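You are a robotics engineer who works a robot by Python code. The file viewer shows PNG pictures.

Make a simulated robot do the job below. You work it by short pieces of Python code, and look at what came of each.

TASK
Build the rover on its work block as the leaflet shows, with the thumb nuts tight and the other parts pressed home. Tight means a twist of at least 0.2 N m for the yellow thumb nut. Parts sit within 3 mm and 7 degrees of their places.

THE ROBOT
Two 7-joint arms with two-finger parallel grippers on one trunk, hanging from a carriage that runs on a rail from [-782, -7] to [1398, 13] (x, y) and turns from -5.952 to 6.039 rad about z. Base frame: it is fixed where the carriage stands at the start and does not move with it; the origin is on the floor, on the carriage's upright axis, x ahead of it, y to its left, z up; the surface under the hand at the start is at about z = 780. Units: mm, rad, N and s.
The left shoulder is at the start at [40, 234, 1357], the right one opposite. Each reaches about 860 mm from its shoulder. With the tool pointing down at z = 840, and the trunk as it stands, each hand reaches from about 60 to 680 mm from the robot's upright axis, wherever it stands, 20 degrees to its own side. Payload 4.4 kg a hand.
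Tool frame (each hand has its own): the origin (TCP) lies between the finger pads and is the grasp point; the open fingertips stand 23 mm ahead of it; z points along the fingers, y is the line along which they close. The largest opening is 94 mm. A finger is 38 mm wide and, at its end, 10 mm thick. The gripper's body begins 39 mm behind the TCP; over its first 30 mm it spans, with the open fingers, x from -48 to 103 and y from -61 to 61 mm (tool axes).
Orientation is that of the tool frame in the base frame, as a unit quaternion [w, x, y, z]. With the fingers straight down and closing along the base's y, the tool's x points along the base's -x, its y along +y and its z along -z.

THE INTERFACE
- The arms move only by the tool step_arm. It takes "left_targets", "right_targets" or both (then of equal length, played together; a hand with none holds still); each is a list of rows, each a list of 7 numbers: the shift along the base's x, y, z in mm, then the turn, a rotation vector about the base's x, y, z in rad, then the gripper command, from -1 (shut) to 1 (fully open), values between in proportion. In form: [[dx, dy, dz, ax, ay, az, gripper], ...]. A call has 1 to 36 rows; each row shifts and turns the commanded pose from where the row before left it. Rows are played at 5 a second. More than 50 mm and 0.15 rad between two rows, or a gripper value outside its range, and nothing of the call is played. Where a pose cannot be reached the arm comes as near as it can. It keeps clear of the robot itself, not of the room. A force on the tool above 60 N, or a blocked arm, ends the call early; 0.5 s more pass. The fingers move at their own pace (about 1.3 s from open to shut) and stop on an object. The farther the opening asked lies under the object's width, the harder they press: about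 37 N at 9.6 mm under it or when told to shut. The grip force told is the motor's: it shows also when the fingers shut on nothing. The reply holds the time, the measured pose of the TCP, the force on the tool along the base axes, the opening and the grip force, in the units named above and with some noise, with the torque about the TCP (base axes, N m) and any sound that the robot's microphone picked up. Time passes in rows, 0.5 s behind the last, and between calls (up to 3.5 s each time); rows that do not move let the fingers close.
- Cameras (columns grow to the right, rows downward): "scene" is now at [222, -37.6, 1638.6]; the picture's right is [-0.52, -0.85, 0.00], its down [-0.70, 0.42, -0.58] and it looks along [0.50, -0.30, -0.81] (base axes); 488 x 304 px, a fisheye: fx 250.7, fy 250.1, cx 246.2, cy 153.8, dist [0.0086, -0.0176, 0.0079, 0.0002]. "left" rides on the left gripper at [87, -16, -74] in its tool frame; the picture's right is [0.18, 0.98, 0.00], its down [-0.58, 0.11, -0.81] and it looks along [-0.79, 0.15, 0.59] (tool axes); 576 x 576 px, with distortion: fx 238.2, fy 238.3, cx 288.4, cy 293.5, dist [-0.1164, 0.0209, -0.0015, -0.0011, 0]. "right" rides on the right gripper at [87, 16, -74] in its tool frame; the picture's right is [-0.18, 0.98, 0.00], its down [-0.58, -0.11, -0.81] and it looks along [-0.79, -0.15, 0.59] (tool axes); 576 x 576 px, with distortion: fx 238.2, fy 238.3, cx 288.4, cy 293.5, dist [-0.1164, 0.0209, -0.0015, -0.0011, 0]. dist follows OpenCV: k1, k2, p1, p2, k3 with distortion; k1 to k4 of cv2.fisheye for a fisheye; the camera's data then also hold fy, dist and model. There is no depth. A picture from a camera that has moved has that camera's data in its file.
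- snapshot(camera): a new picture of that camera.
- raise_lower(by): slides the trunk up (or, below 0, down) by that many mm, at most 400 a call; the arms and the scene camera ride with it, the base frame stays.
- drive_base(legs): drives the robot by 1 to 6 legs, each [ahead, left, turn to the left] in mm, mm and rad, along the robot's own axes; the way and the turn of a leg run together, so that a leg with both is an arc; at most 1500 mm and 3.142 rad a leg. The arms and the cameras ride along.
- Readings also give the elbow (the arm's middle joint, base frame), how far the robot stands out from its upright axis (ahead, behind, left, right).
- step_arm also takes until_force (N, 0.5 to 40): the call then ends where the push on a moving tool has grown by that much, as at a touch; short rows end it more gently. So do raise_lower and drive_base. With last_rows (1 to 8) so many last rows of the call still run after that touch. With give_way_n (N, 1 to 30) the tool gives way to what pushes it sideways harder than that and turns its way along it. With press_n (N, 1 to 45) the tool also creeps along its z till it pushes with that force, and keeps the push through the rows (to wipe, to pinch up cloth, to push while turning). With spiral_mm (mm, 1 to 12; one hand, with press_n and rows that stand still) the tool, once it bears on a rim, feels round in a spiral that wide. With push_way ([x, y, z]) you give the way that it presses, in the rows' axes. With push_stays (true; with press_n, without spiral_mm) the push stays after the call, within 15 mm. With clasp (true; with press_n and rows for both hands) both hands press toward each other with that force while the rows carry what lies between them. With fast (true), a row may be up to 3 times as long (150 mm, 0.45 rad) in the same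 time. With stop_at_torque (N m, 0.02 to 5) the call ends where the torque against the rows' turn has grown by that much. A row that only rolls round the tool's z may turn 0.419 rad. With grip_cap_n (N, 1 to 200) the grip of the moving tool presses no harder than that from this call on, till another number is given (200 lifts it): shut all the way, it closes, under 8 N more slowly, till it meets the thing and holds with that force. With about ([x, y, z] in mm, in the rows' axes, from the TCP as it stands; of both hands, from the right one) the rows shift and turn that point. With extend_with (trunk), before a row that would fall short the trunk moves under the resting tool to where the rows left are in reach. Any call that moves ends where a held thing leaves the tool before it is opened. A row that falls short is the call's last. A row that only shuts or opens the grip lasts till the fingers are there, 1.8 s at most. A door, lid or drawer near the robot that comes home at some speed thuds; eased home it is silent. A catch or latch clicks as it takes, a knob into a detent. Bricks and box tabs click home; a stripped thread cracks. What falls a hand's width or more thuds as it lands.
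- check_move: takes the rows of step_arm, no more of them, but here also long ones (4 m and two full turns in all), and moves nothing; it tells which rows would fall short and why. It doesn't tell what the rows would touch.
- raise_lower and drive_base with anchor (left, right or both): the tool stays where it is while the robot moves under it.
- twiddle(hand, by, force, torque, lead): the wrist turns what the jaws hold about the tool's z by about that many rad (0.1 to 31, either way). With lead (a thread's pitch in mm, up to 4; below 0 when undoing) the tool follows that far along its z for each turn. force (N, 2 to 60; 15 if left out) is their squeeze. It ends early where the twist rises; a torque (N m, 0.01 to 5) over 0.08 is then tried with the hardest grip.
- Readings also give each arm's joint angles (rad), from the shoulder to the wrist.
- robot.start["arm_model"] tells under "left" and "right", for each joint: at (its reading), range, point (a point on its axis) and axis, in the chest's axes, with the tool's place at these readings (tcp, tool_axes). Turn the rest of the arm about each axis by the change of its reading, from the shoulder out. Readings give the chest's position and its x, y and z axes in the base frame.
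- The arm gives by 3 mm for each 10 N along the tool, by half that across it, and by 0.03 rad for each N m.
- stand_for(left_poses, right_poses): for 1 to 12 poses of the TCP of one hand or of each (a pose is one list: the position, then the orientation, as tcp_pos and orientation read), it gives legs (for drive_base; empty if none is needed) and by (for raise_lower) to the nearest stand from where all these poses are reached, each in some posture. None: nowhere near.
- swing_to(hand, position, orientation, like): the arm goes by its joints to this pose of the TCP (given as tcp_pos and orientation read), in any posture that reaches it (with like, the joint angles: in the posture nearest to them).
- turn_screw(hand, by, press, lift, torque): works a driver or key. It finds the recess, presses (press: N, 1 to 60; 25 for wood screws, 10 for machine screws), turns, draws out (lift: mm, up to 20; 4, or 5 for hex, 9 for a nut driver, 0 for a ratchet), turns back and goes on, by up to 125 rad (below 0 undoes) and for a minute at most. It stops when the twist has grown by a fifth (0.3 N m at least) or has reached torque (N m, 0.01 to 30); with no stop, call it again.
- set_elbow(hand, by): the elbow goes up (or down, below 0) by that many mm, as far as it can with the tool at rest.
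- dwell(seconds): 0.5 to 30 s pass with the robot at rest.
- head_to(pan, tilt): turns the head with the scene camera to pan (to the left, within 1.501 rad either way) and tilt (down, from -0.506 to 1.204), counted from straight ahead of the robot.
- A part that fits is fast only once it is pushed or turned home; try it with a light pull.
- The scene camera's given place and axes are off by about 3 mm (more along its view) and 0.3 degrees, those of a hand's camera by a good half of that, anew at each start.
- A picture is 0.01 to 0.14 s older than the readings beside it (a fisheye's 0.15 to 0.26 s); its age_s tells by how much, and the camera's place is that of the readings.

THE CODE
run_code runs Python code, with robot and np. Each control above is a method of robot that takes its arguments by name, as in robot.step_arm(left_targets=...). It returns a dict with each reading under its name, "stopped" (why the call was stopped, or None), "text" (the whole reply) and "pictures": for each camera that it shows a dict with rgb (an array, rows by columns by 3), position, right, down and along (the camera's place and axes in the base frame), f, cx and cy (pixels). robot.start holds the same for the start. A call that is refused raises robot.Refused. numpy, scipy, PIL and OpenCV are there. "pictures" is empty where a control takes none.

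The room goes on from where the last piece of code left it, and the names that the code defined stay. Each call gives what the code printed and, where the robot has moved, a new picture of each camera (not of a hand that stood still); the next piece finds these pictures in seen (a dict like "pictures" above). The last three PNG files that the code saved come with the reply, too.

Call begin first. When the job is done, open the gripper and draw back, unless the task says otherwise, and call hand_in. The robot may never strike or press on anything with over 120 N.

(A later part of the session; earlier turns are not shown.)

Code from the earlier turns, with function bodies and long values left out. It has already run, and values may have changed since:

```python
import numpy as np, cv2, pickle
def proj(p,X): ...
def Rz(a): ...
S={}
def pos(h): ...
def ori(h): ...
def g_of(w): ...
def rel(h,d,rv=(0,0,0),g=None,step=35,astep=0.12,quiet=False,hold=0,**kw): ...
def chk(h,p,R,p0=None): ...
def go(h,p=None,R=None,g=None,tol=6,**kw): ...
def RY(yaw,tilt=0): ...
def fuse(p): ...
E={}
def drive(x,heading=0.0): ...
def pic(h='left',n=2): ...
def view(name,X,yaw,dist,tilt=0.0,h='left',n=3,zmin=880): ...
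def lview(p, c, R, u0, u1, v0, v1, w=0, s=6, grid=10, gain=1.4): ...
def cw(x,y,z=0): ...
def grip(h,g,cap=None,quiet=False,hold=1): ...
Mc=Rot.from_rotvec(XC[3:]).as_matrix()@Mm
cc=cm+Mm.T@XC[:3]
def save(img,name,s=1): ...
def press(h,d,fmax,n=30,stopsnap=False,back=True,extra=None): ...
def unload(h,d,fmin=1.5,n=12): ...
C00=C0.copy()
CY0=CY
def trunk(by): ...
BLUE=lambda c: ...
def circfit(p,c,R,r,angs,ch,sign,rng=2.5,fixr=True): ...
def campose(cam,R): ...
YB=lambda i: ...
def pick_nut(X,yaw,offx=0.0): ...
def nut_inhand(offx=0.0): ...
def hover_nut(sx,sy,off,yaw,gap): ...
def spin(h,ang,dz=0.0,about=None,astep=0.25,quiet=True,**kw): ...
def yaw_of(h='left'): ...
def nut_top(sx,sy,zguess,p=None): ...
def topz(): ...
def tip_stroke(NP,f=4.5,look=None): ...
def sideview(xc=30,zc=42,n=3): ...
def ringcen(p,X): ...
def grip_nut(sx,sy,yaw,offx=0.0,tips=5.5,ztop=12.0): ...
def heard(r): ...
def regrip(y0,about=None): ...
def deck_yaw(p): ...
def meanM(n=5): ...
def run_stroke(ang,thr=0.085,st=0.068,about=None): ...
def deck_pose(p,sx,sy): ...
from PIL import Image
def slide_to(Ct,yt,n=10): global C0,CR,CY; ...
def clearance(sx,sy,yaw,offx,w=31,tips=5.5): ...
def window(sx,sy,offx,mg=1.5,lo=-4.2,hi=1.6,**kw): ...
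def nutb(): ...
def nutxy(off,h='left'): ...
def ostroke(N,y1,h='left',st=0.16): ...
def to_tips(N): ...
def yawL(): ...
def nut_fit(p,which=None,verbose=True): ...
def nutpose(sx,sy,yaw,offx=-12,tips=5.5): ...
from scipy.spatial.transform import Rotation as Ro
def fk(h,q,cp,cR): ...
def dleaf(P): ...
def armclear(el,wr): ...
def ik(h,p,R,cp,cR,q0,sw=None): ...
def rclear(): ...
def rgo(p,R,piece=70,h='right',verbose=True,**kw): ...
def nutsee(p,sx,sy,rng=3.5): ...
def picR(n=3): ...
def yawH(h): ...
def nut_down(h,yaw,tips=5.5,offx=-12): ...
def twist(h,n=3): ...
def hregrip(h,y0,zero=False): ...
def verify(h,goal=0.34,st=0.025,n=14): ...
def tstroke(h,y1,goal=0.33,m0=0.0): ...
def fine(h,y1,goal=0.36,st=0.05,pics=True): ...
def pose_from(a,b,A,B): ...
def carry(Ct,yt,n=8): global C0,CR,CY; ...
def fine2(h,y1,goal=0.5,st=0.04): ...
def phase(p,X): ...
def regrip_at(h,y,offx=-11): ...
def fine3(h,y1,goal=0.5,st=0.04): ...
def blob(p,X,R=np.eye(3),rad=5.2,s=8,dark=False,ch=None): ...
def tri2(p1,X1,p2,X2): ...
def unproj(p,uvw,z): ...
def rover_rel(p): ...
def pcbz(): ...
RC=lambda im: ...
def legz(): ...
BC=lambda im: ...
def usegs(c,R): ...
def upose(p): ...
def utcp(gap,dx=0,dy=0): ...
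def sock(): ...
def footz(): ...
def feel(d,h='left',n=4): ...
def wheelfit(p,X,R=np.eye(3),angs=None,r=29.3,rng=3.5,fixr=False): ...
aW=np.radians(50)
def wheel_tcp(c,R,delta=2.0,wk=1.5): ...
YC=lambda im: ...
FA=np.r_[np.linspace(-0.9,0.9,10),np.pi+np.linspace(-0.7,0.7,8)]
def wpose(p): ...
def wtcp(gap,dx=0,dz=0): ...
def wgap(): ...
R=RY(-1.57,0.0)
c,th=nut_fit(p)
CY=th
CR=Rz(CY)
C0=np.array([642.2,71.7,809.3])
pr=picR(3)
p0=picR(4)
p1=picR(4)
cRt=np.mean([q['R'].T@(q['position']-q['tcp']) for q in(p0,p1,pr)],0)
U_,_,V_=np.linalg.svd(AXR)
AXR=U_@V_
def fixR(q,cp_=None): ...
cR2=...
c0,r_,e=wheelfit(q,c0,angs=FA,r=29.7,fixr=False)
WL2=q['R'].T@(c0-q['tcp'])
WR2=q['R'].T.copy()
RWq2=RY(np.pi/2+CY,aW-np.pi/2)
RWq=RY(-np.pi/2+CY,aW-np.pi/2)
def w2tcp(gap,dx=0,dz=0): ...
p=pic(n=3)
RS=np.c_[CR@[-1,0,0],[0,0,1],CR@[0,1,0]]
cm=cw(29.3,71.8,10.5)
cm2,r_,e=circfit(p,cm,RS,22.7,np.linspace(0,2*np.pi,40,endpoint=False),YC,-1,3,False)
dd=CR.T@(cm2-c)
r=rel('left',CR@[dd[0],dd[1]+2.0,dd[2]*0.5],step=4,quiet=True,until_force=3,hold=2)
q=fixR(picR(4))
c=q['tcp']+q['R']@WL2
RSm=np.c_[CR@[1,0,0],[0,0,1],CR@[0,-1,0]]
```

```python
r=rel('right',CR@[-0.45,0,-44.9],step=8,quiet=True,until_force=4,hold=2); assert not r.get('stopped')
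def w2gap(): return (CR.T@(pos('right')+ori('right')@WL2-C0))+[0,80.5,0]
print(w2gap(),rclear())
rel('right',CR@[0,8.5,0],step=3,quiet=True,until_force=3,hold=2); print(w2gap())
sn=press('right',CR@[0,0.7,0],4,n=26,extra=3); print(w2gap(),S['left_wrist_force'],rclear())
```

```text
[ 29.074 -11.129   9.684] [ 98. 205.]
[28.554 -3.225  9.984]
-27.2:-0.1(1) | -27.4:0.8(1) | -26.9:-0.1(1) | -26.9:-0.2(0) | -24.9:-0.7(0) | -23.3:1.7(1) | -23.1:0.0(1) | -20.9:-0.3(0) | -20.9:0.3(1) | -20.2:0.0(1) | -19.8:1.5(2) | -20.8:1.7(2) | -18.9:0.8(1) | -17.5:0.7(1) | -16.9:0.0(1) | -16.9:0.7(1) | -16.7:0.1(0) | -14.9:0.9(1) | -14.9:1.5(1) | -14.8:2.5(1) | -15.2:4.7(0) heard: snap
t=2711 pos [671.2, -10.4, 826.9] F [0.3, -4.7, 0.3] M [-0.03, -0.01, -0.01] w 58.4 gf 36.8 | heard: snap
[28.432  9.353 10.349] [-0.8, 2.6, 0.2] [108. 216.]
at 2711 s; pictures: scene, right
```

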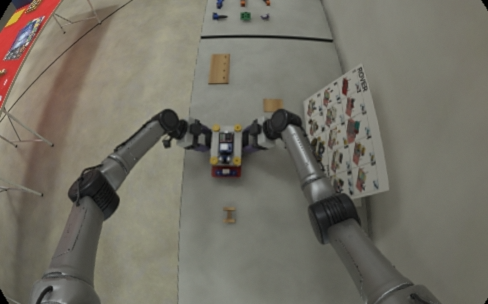

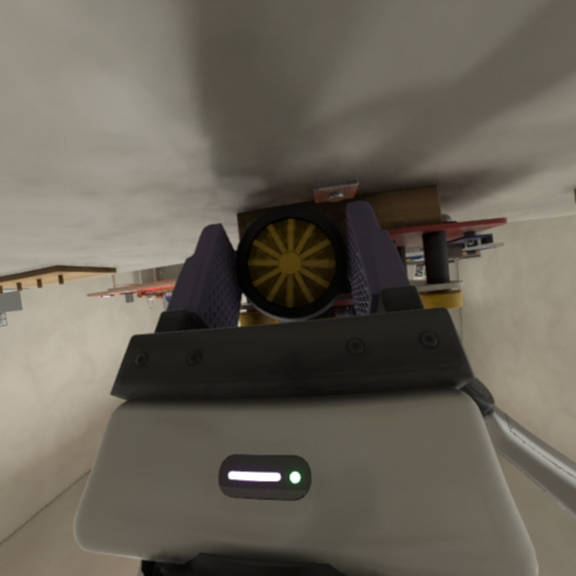

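```python
press('right',CR@[0,0.7,0],7,n=4); print(w2gap()); unload('right',CR@[0,-1,0],fmin=1.0); print(S['left_wrist_force'])
grip('right',g_of(68),quiet=True,hold=2)
grip('left',g_of(68),quiet=True,hold=2)
rel('right',-RWq2[:,2]*25+[0,-8,0],step=5,quiet=True,until_force=4); print(rclear())
rgo(pos('right')+[0,0,130],RWq2,piece=35)
rel('left',-RWq[:,2]*25+[0,8,0],step=5,quiet=True,until_force=4); rel('left',-RWq[:,2]*50+[0,0,40],step=15,quiet=True)
rgo([650,-70,1100],RY(0.7,-0.5))
rgo([720,-150,1300],RY(0.0,-0.9))
rgo([850,-200,1630],RY(0,-1.55)); print(S['stands out'],S['right_elbow'])
```

```text
-14.9:5.6(1) | -14.4:7.3(1)
t=2712 pos [671.2, -9.6, 827.0] F [-0.5, -7.3, 0.8] M [-0.1, 0.01, 0.01] w 58.4 gf 37.5
[28.438 10.153 10.449]
t=2715 pos [670.6, -10.3, 826.9] F [0.5, -0.7, 1.9] M [0.02, -0.04, -0.11] w 58.4 gf 36.9
[-0.7, 1.7, 0.3]
[ 90. 195.]
clear (leaflet, wall) [[90.0, 191.0], [85.0, 185.0], [86.0, 184.0], [84.0, 184.0]] elbow [361.1, -228.8, 1043.2]
clear (leaflet, wall) [[89.0, 184.0], [97.0, 194.0], [108.0, 210.0]] elbow [349.0, -203.3, 1039.6]
clear (leaflet, wall) [[105.0, 213.0], [108.0, 214.0], [118.0, 220.0], [125.0, 217.0]] elbow [437.6, -196.1, 1113.9]
clear (leaflet, wall) [[141.0, 215.0], [160.0, 211.0], [182.0, 204.0], [209.0, 198.0], [246.0, 197.0], [283.0, 191.0]] elbow [521.3, -222.0, 1352.6]
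[769.0, 94.0, 515.0, 293.0] [521.3, -222.0, 1352.6]
at 2742 s; pictures: scene, right, left
```

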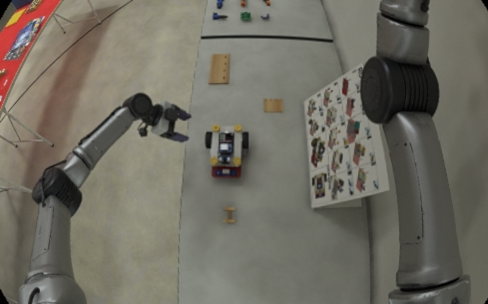

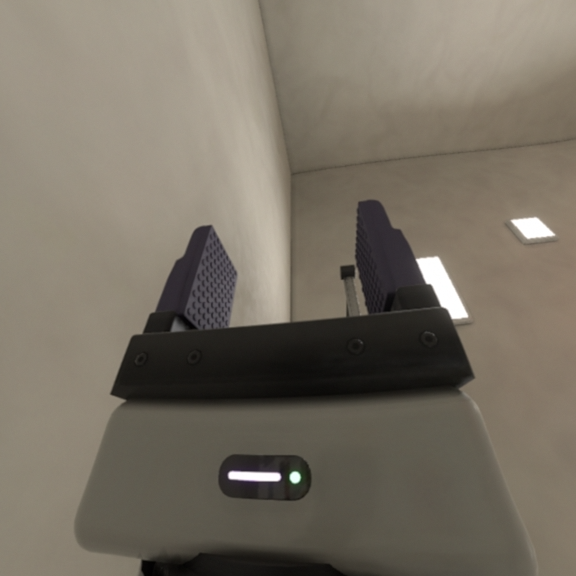

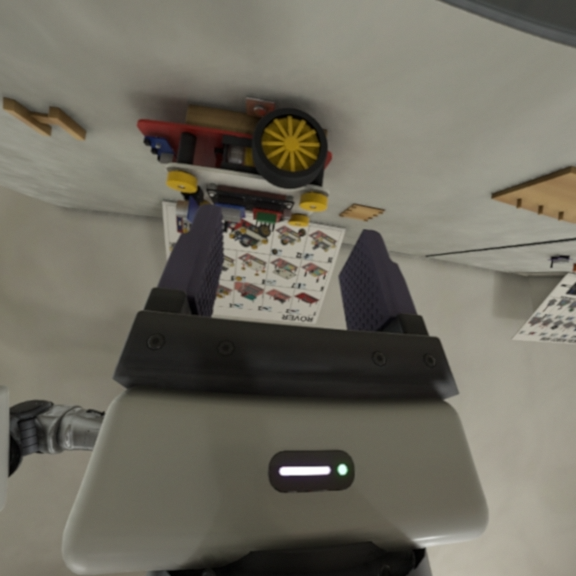

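```python
go('left',[640,210,1020],RY(-1.57,0),quiet=True,g=1)
drive(250,0.0)
pF=view('fin',cw(0,10,35),-1.57,235,0.29,n=4)
c,th=nut_fit(pF); C0=np.r_[c,809.3]; CY=th; CR=Rz(CY); print('from start',C0[:2]-C00[:2],CY-CY0)
save(lview(pF,C0,CR,-115,85,-85,85,38,7,10,1.5),'a.png')
R=RY(-1.57,-0.1); go('left',[600,0,1050],R,quiet=True)
go('left',campose([515,-110,955],R),R,quiet=True,hold=2,step=15,until_force=4); pL=pic(n=4); print(pos('left'))
ul=np.array([0,-151,260.])/300.7; RL=np.c_[[1,0,0],-ul,np.cross([1,0,0],-ul)]
save(lview(pL,np.array([510,-218,780.])+ul*58,RL,-75,75,-55,55,0,9,200,1.3),'b.png')
go('left',[600,60,1060],R,quiet=True)
```

```text
base [248.9, 1.3, 0.008] None
Traceback (most recent call last):
  File "code207", line 4, in <module>
    c,th=nut_fit(pF); C0=np.r_[c,809.3]; CY=th; CR=Rz(CY); print('from start',C0[:2]-C00[:2],CY-CY0)
         ~~~~~~~^^^^
  File "code123", line 16, in nut_fit
    th=np.arctan2((a[:,0]*b[:,1]-a[:,1]*b[:,0]).sum(),(a*b).sum()); c=Q.mean(0)-Rz(th)[:2,:2]@P.mean(0)
                   ~^^^^^
IndexError: too many indices for array: array is 1-dimensional, but 2 were indexed
at 2747 s; pictures: scene, right, left
```

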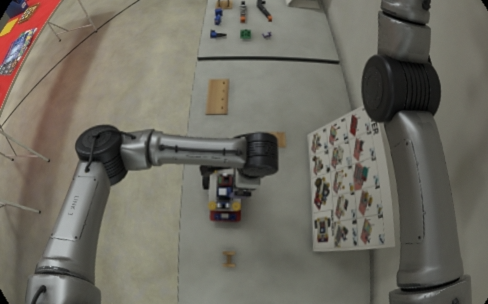

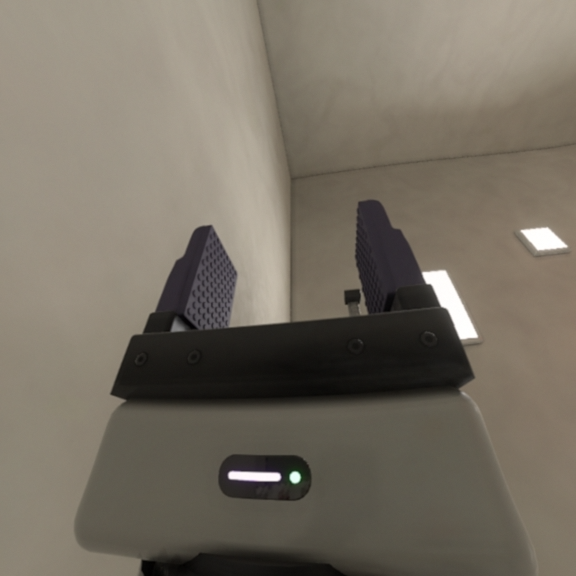

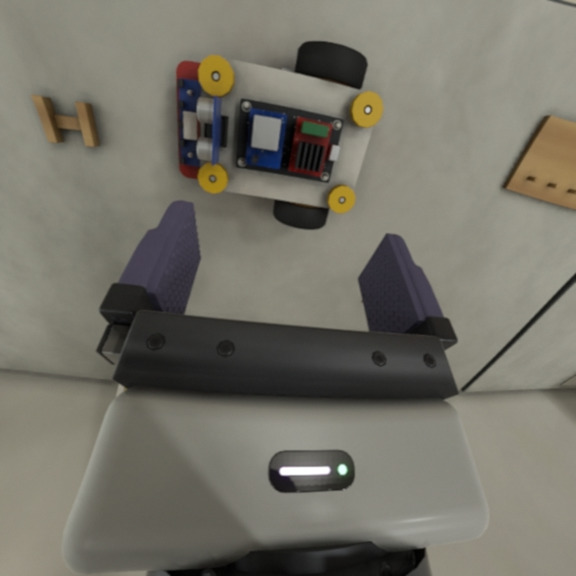

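```python
print(C0,CY,pF['position'],pF['tcp'],pos('left'))
print(proj(pF,np.array([cw(59*sx,37*sy,47) for sx in(-1,1) for sy in(-1,1)])))
p=pic(n=3); print(p['position'],proj(p,np.array([cw(59*sx,37*sy,47) for sx in(-1,1) for sy in(-1,1)])))
```

```text
[642.2  71.7 809.3] 0.00714482659184305 [724.975 574.695 665.585] [741.668 513.495 570.579] [644.1  24.  982.6]
[[2382288.4 2383293.5]
 [2382288.4 2383293.5]
 [2382288.4 2383293.5]
 [2382288.4 2383293.5]]
[724.975 574.695 665.585] [[2382288.4 2383293.5]
 [2382288.4 2383293.5]
 [2382288.4 2383293.5]
 [2382288.4 2383293.5]]
at 2747 s; pictures: none, as the robot has not moved
```

```python
print(E['left'],pos('left'),ori('left'))
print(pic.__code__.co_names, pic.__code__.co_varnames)
raw=robot.snapshot(camera='left')['pictures']['left']; print(raw['position'],raw['along'],pos('left')+ori('left')@cc)
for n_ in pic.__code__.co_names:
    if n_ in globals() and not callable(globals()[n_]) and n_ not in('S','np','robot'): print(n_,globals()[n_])
```

```text
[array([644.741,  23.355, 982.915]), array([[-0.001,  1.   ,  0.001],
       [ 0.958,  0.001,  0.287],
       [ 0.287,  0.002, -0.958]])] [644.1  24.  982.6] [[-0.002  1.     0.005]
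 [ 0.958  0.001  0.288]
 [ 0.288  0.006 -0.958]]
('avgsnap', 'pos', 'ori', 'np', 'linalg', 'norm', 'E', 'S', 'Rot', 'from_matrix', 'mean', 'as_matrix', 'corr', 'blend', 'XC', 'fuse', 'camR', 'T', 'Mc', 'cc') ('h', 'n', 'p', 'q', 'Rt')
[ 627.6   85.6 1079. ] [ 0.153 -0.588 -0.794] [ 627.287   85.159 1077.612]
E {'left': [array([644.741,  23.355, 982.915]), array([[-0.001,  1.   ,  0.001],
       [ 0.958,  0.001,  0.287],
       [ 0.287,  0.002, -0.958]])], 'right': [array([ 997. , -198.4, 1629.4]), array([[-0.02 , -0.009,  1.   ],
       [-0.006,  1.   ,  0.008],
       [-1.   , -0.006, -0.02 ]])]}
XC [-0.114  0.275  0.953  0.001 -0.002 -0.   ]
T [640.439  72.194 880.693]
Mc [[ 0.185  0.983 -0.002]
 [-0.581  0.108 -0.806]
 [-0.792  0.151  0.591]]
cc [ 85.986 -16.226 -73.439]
at 2747 s; pictures: none, as the robot has not moved
```

```python
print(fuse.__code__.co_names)
def picL(n=4):
    ps=[robot.snapshot(camera='left')['pictures']['left'] for i in range(n)]
    o=dict(ps[-1]); o['rgb']=np.mean([x['rgb'].astype(float) for x in ps],0).astype(np.uint8)
    o['tcp']=(pos('left')+E['left'][0])/2; o['R']=Ro.from_matrix([ori('left'),E['left'][1]]).mean().as_matrix()
    o['position']=o['tcp']+o['R']@cc; A_=o['R']@Mc.T; o['right'],o['down'],o['along']=A_[:,0],A_[:,1],A_[:,2]; return o
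pF=picL(); print(pF['along'],raw['along'])
c,th=nut_fit(pF); C0=np.r_[c,809.3]; CY=th; CR=Rz(CY); print('from start',C0[:2]-C00[:2],CY-CY0)
save(lview(pF,C0,CR,-115,85,-85,85,38,7,10,1.5),'a.png')
```

```text
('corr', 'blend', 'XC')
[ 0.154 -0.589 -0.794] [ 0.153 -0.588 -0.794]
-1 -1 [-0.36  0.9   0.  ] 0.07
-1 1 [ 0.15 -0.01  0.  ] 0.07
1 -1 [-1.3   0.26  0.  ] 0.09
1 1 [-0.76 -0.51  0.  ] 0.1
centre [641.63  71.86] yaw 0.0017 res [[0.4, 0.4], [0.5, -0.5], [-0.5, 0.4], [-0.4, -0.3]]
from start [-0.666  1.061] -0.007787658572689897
at 2747 s; pictures: a.png
```

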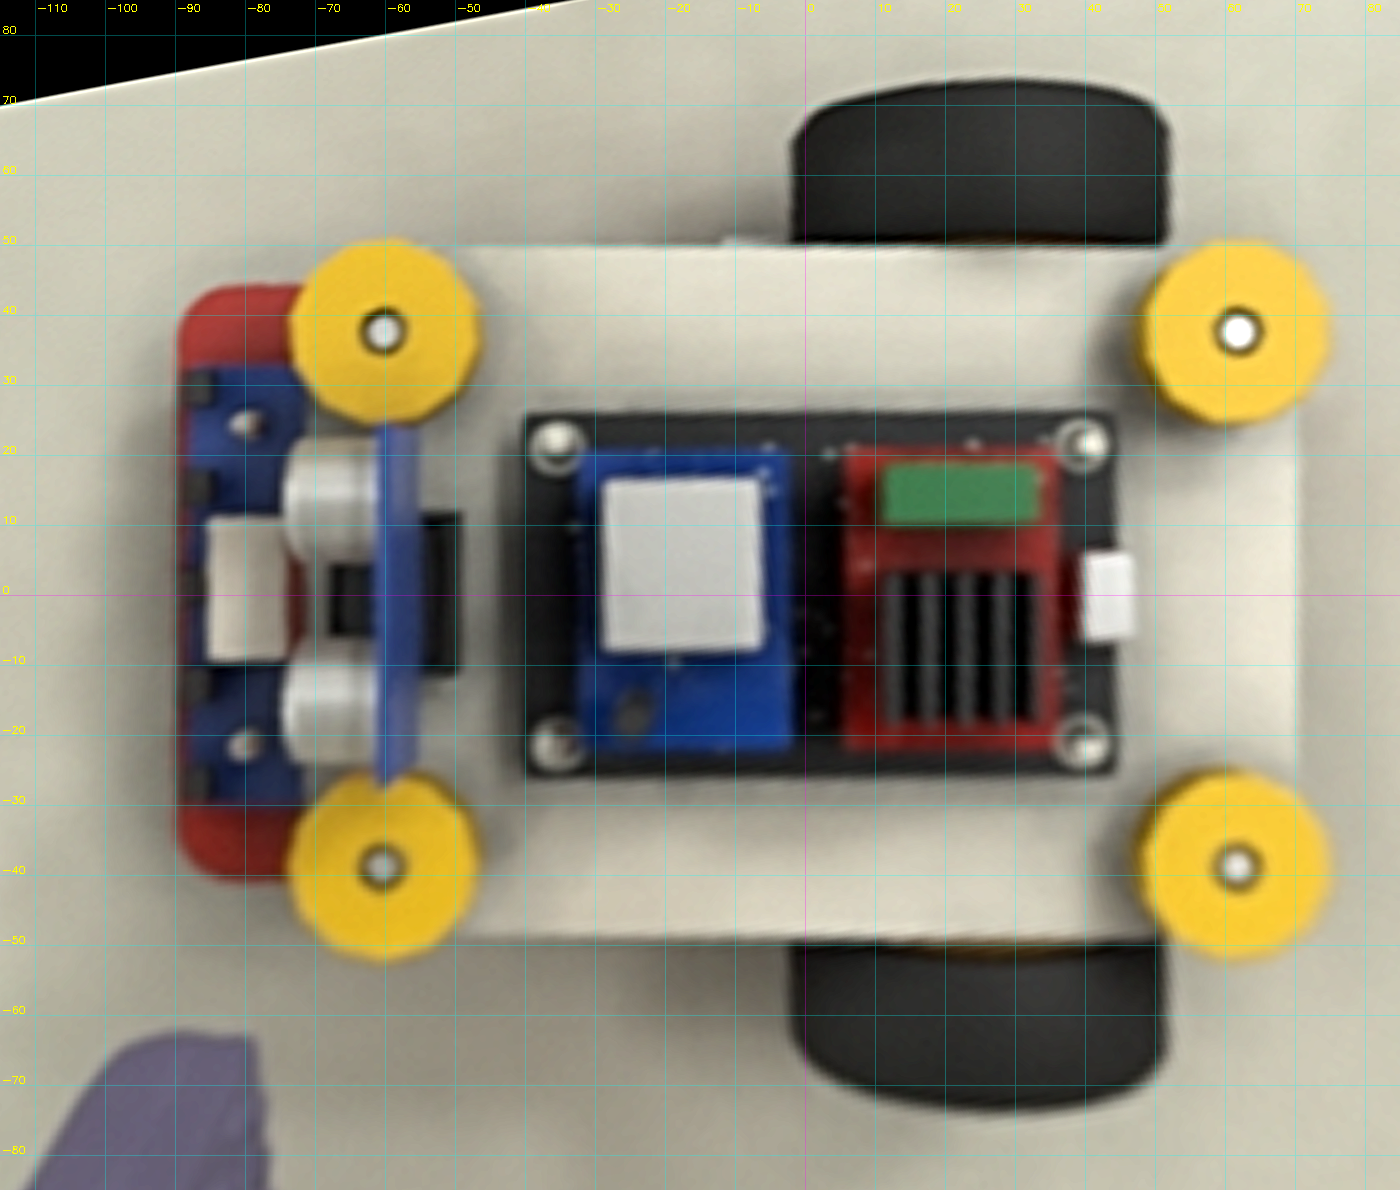

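```python
R=RY(-1.57,-0.1); go('left',[600,0,1050],R,quiet=True)
tp=campose([515,-105,965],R); print(tp, dleaf(tp+R[:,2]*23))
go('left',tp,R,quiet=True,hold=2,step=15,until_force=4); pL=picL()
ul=np.array([0,-151,260.])/300.7; RL=np.c_[[1,0,0],-ul,np.cross([1,0,0],-ul)]
imL=lview(pL,np.array([510,-218,780.])+ul*58,RL,-75,75,-55,55,0,8,200,1.3)
go('left',[600,60,1060],R,quiet=True)
R=RY(-np.pi/2,-0.8); pt=campose(cw(0,235,40),R); print(pt)
go('left',[pt[0],pt[1]+20,1000],RY(-np.pi/2,-0.4),quiet=True,g=1)
go('left',pt,R,hold=2,quiet=True,step=15,until_force=4); pS=picL()
go('left',[pt[0],pt[1]+30,1020],RY(-np.pi/2,-0.3),quiet=True)
save(imL,'a.png'); save(lview(pS,cw(0,20,0),np.c_[CR@[-1,0,0],[0,0,1],CR@[0,1,0]],-95,125,-45,90,0,7,10,1.5),'b.png')
```

```text
[ 531.3   -197.876  900.512] 64.44661833370722
[657.458 194.271 859.817]
at 2771 s; pictures: scene, left, a.png, b.png
```

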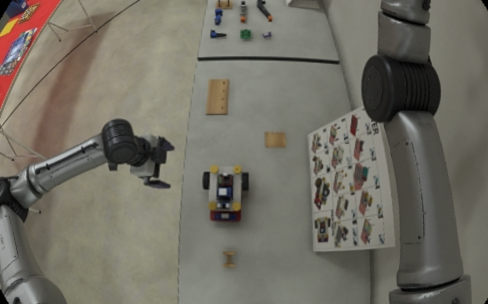

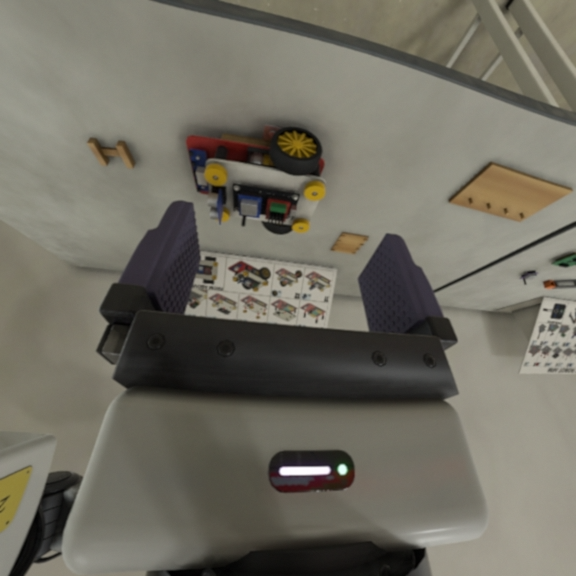

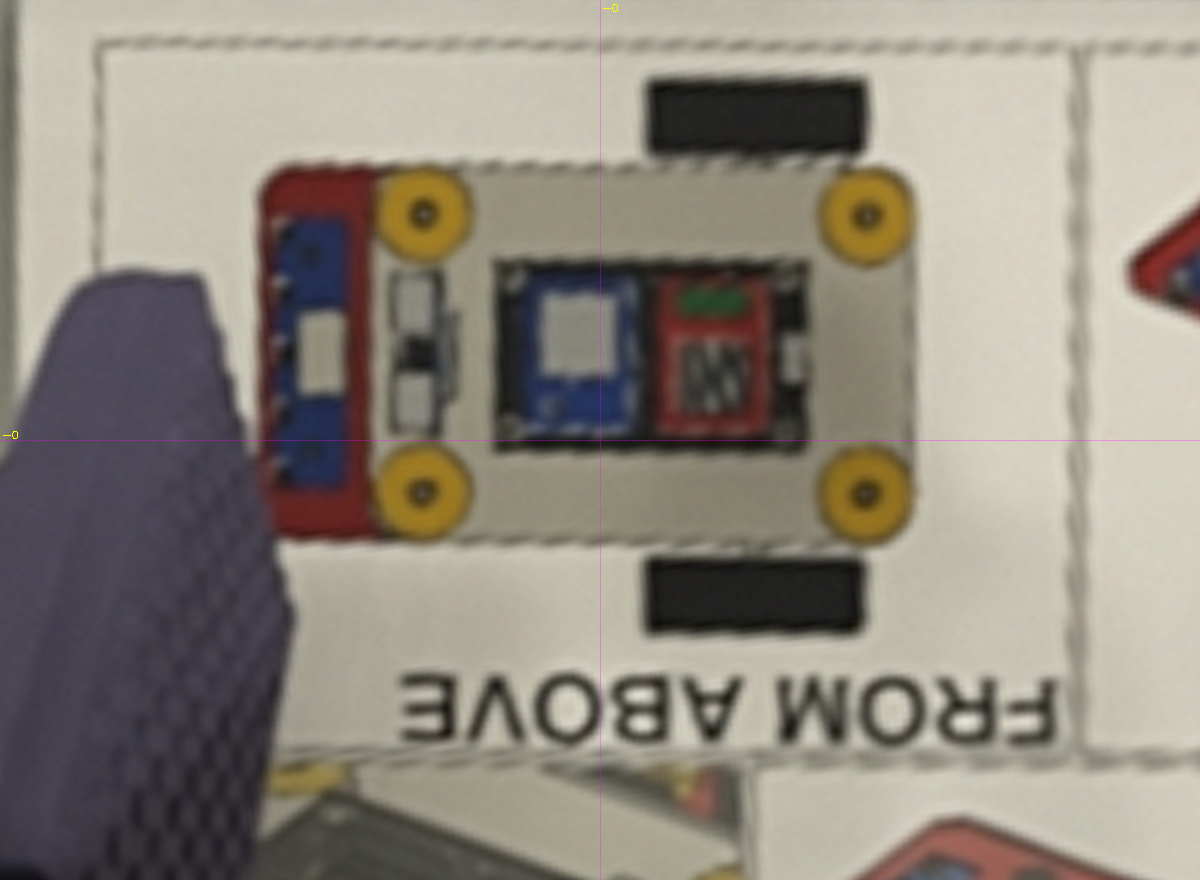

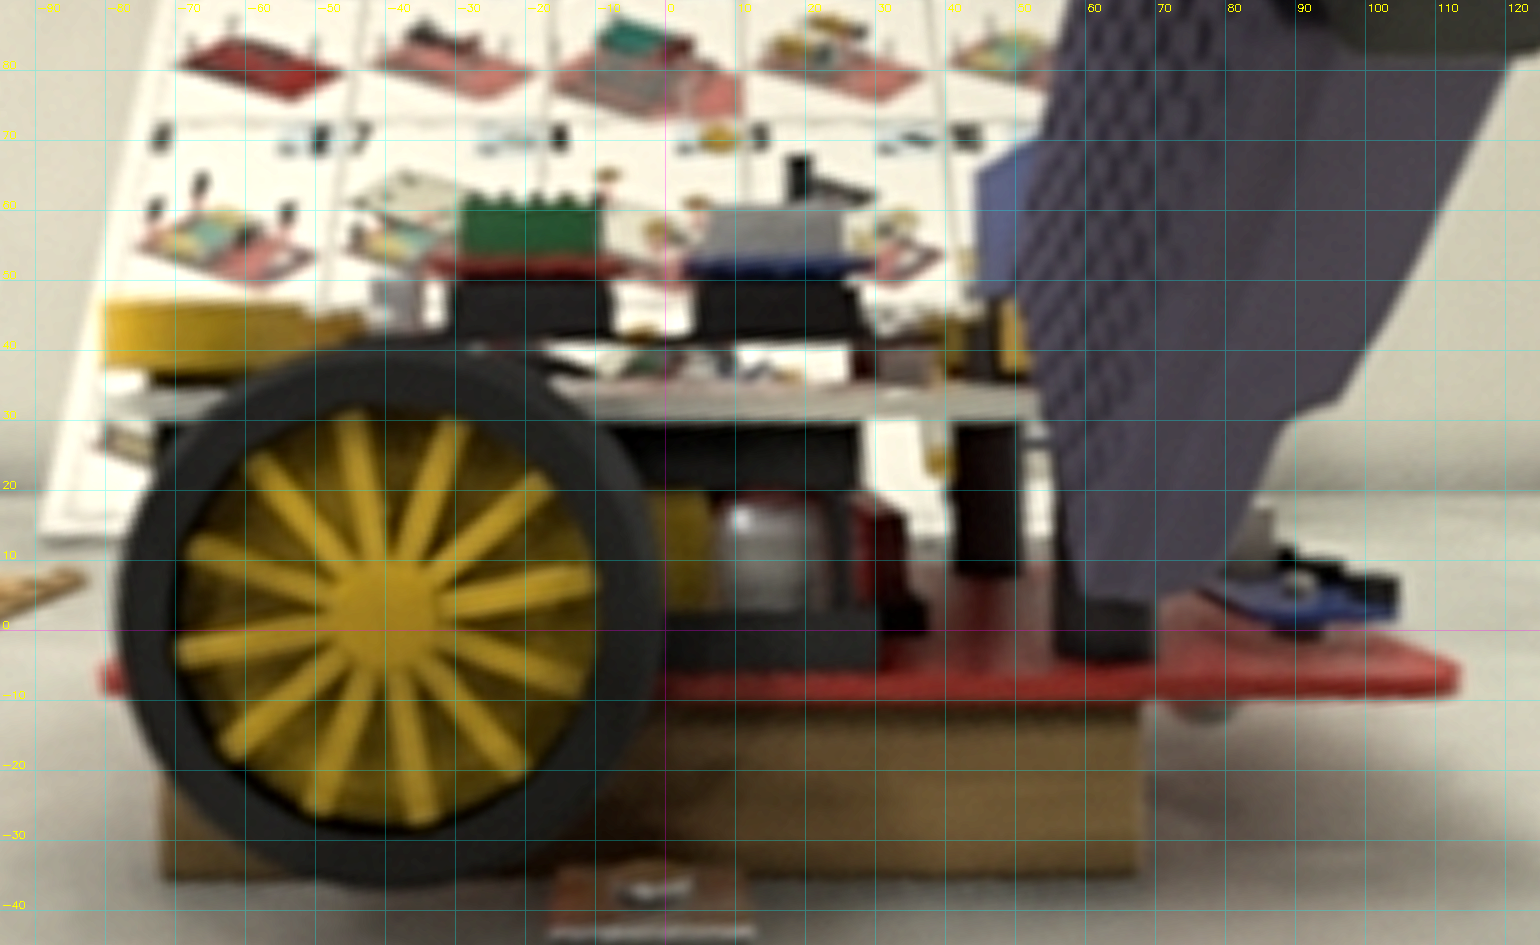

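```python
grip('right',1,quiet=True)
go('left',[600,280,1100],RY(-0.8,0),quiet=True,g=1,hold=2)
r=robot.dwell(seconds=2); print(r['left_width'],r['right_width'],r['left_tcp_pos'],r['right_tcp_pos'],[l for l in r['text'].split('\n') if l.startswith('heard')])
s=robot.snapshot(camera='scene')['pictures']['scene']; Image.fromarray(s['rgb'].astype(np.uint8)).resize((1464,912),Image.LANCZOS).save('a.png')
```

```text
94.1 94.2 [599.9, 280.8, 1099.3] [997.4, -198.4, 1629.0] []
at 2777 s; pictures: scene, right, left, a.png
```

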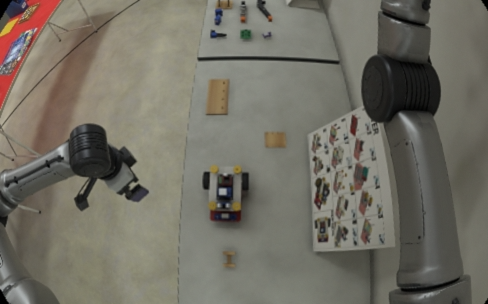

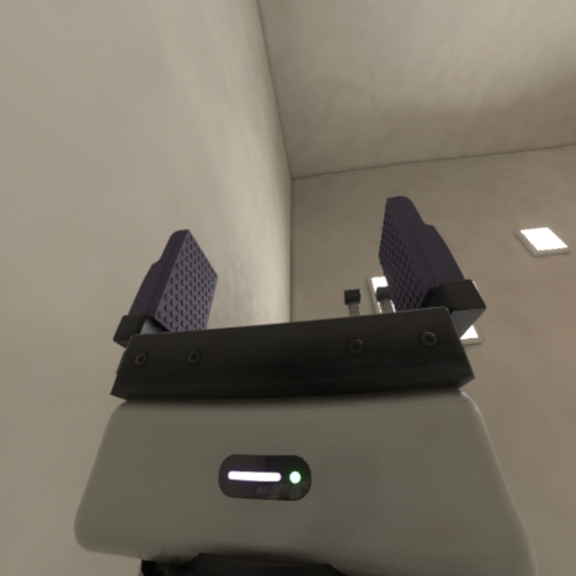

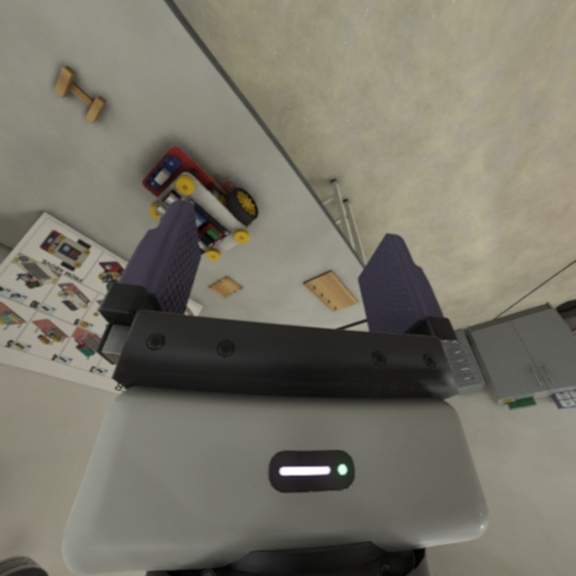

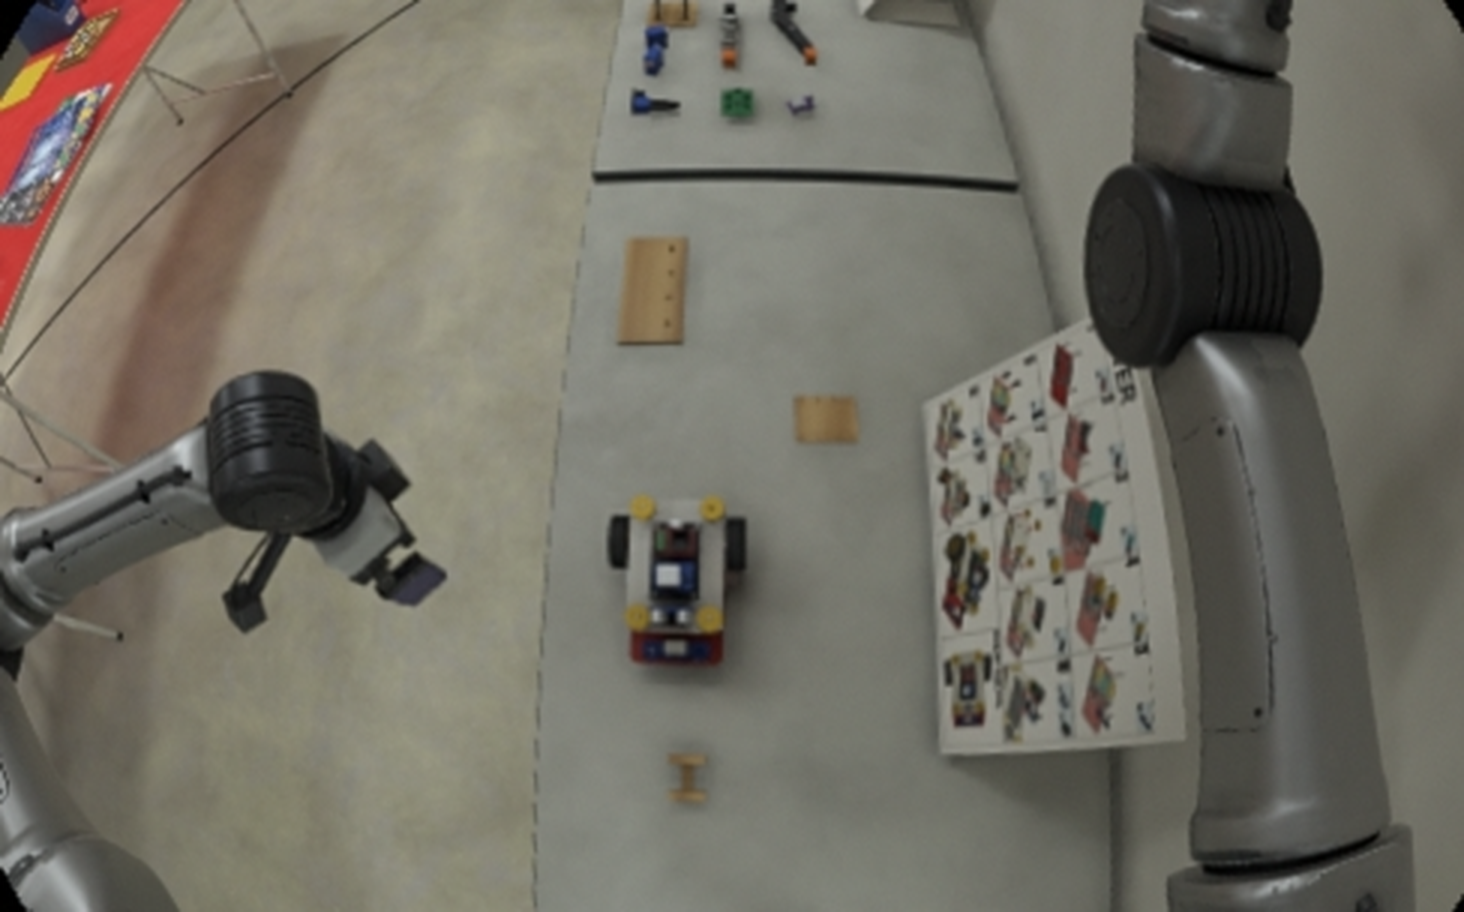

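Request:
hand_in()

```text
Handed in.
```

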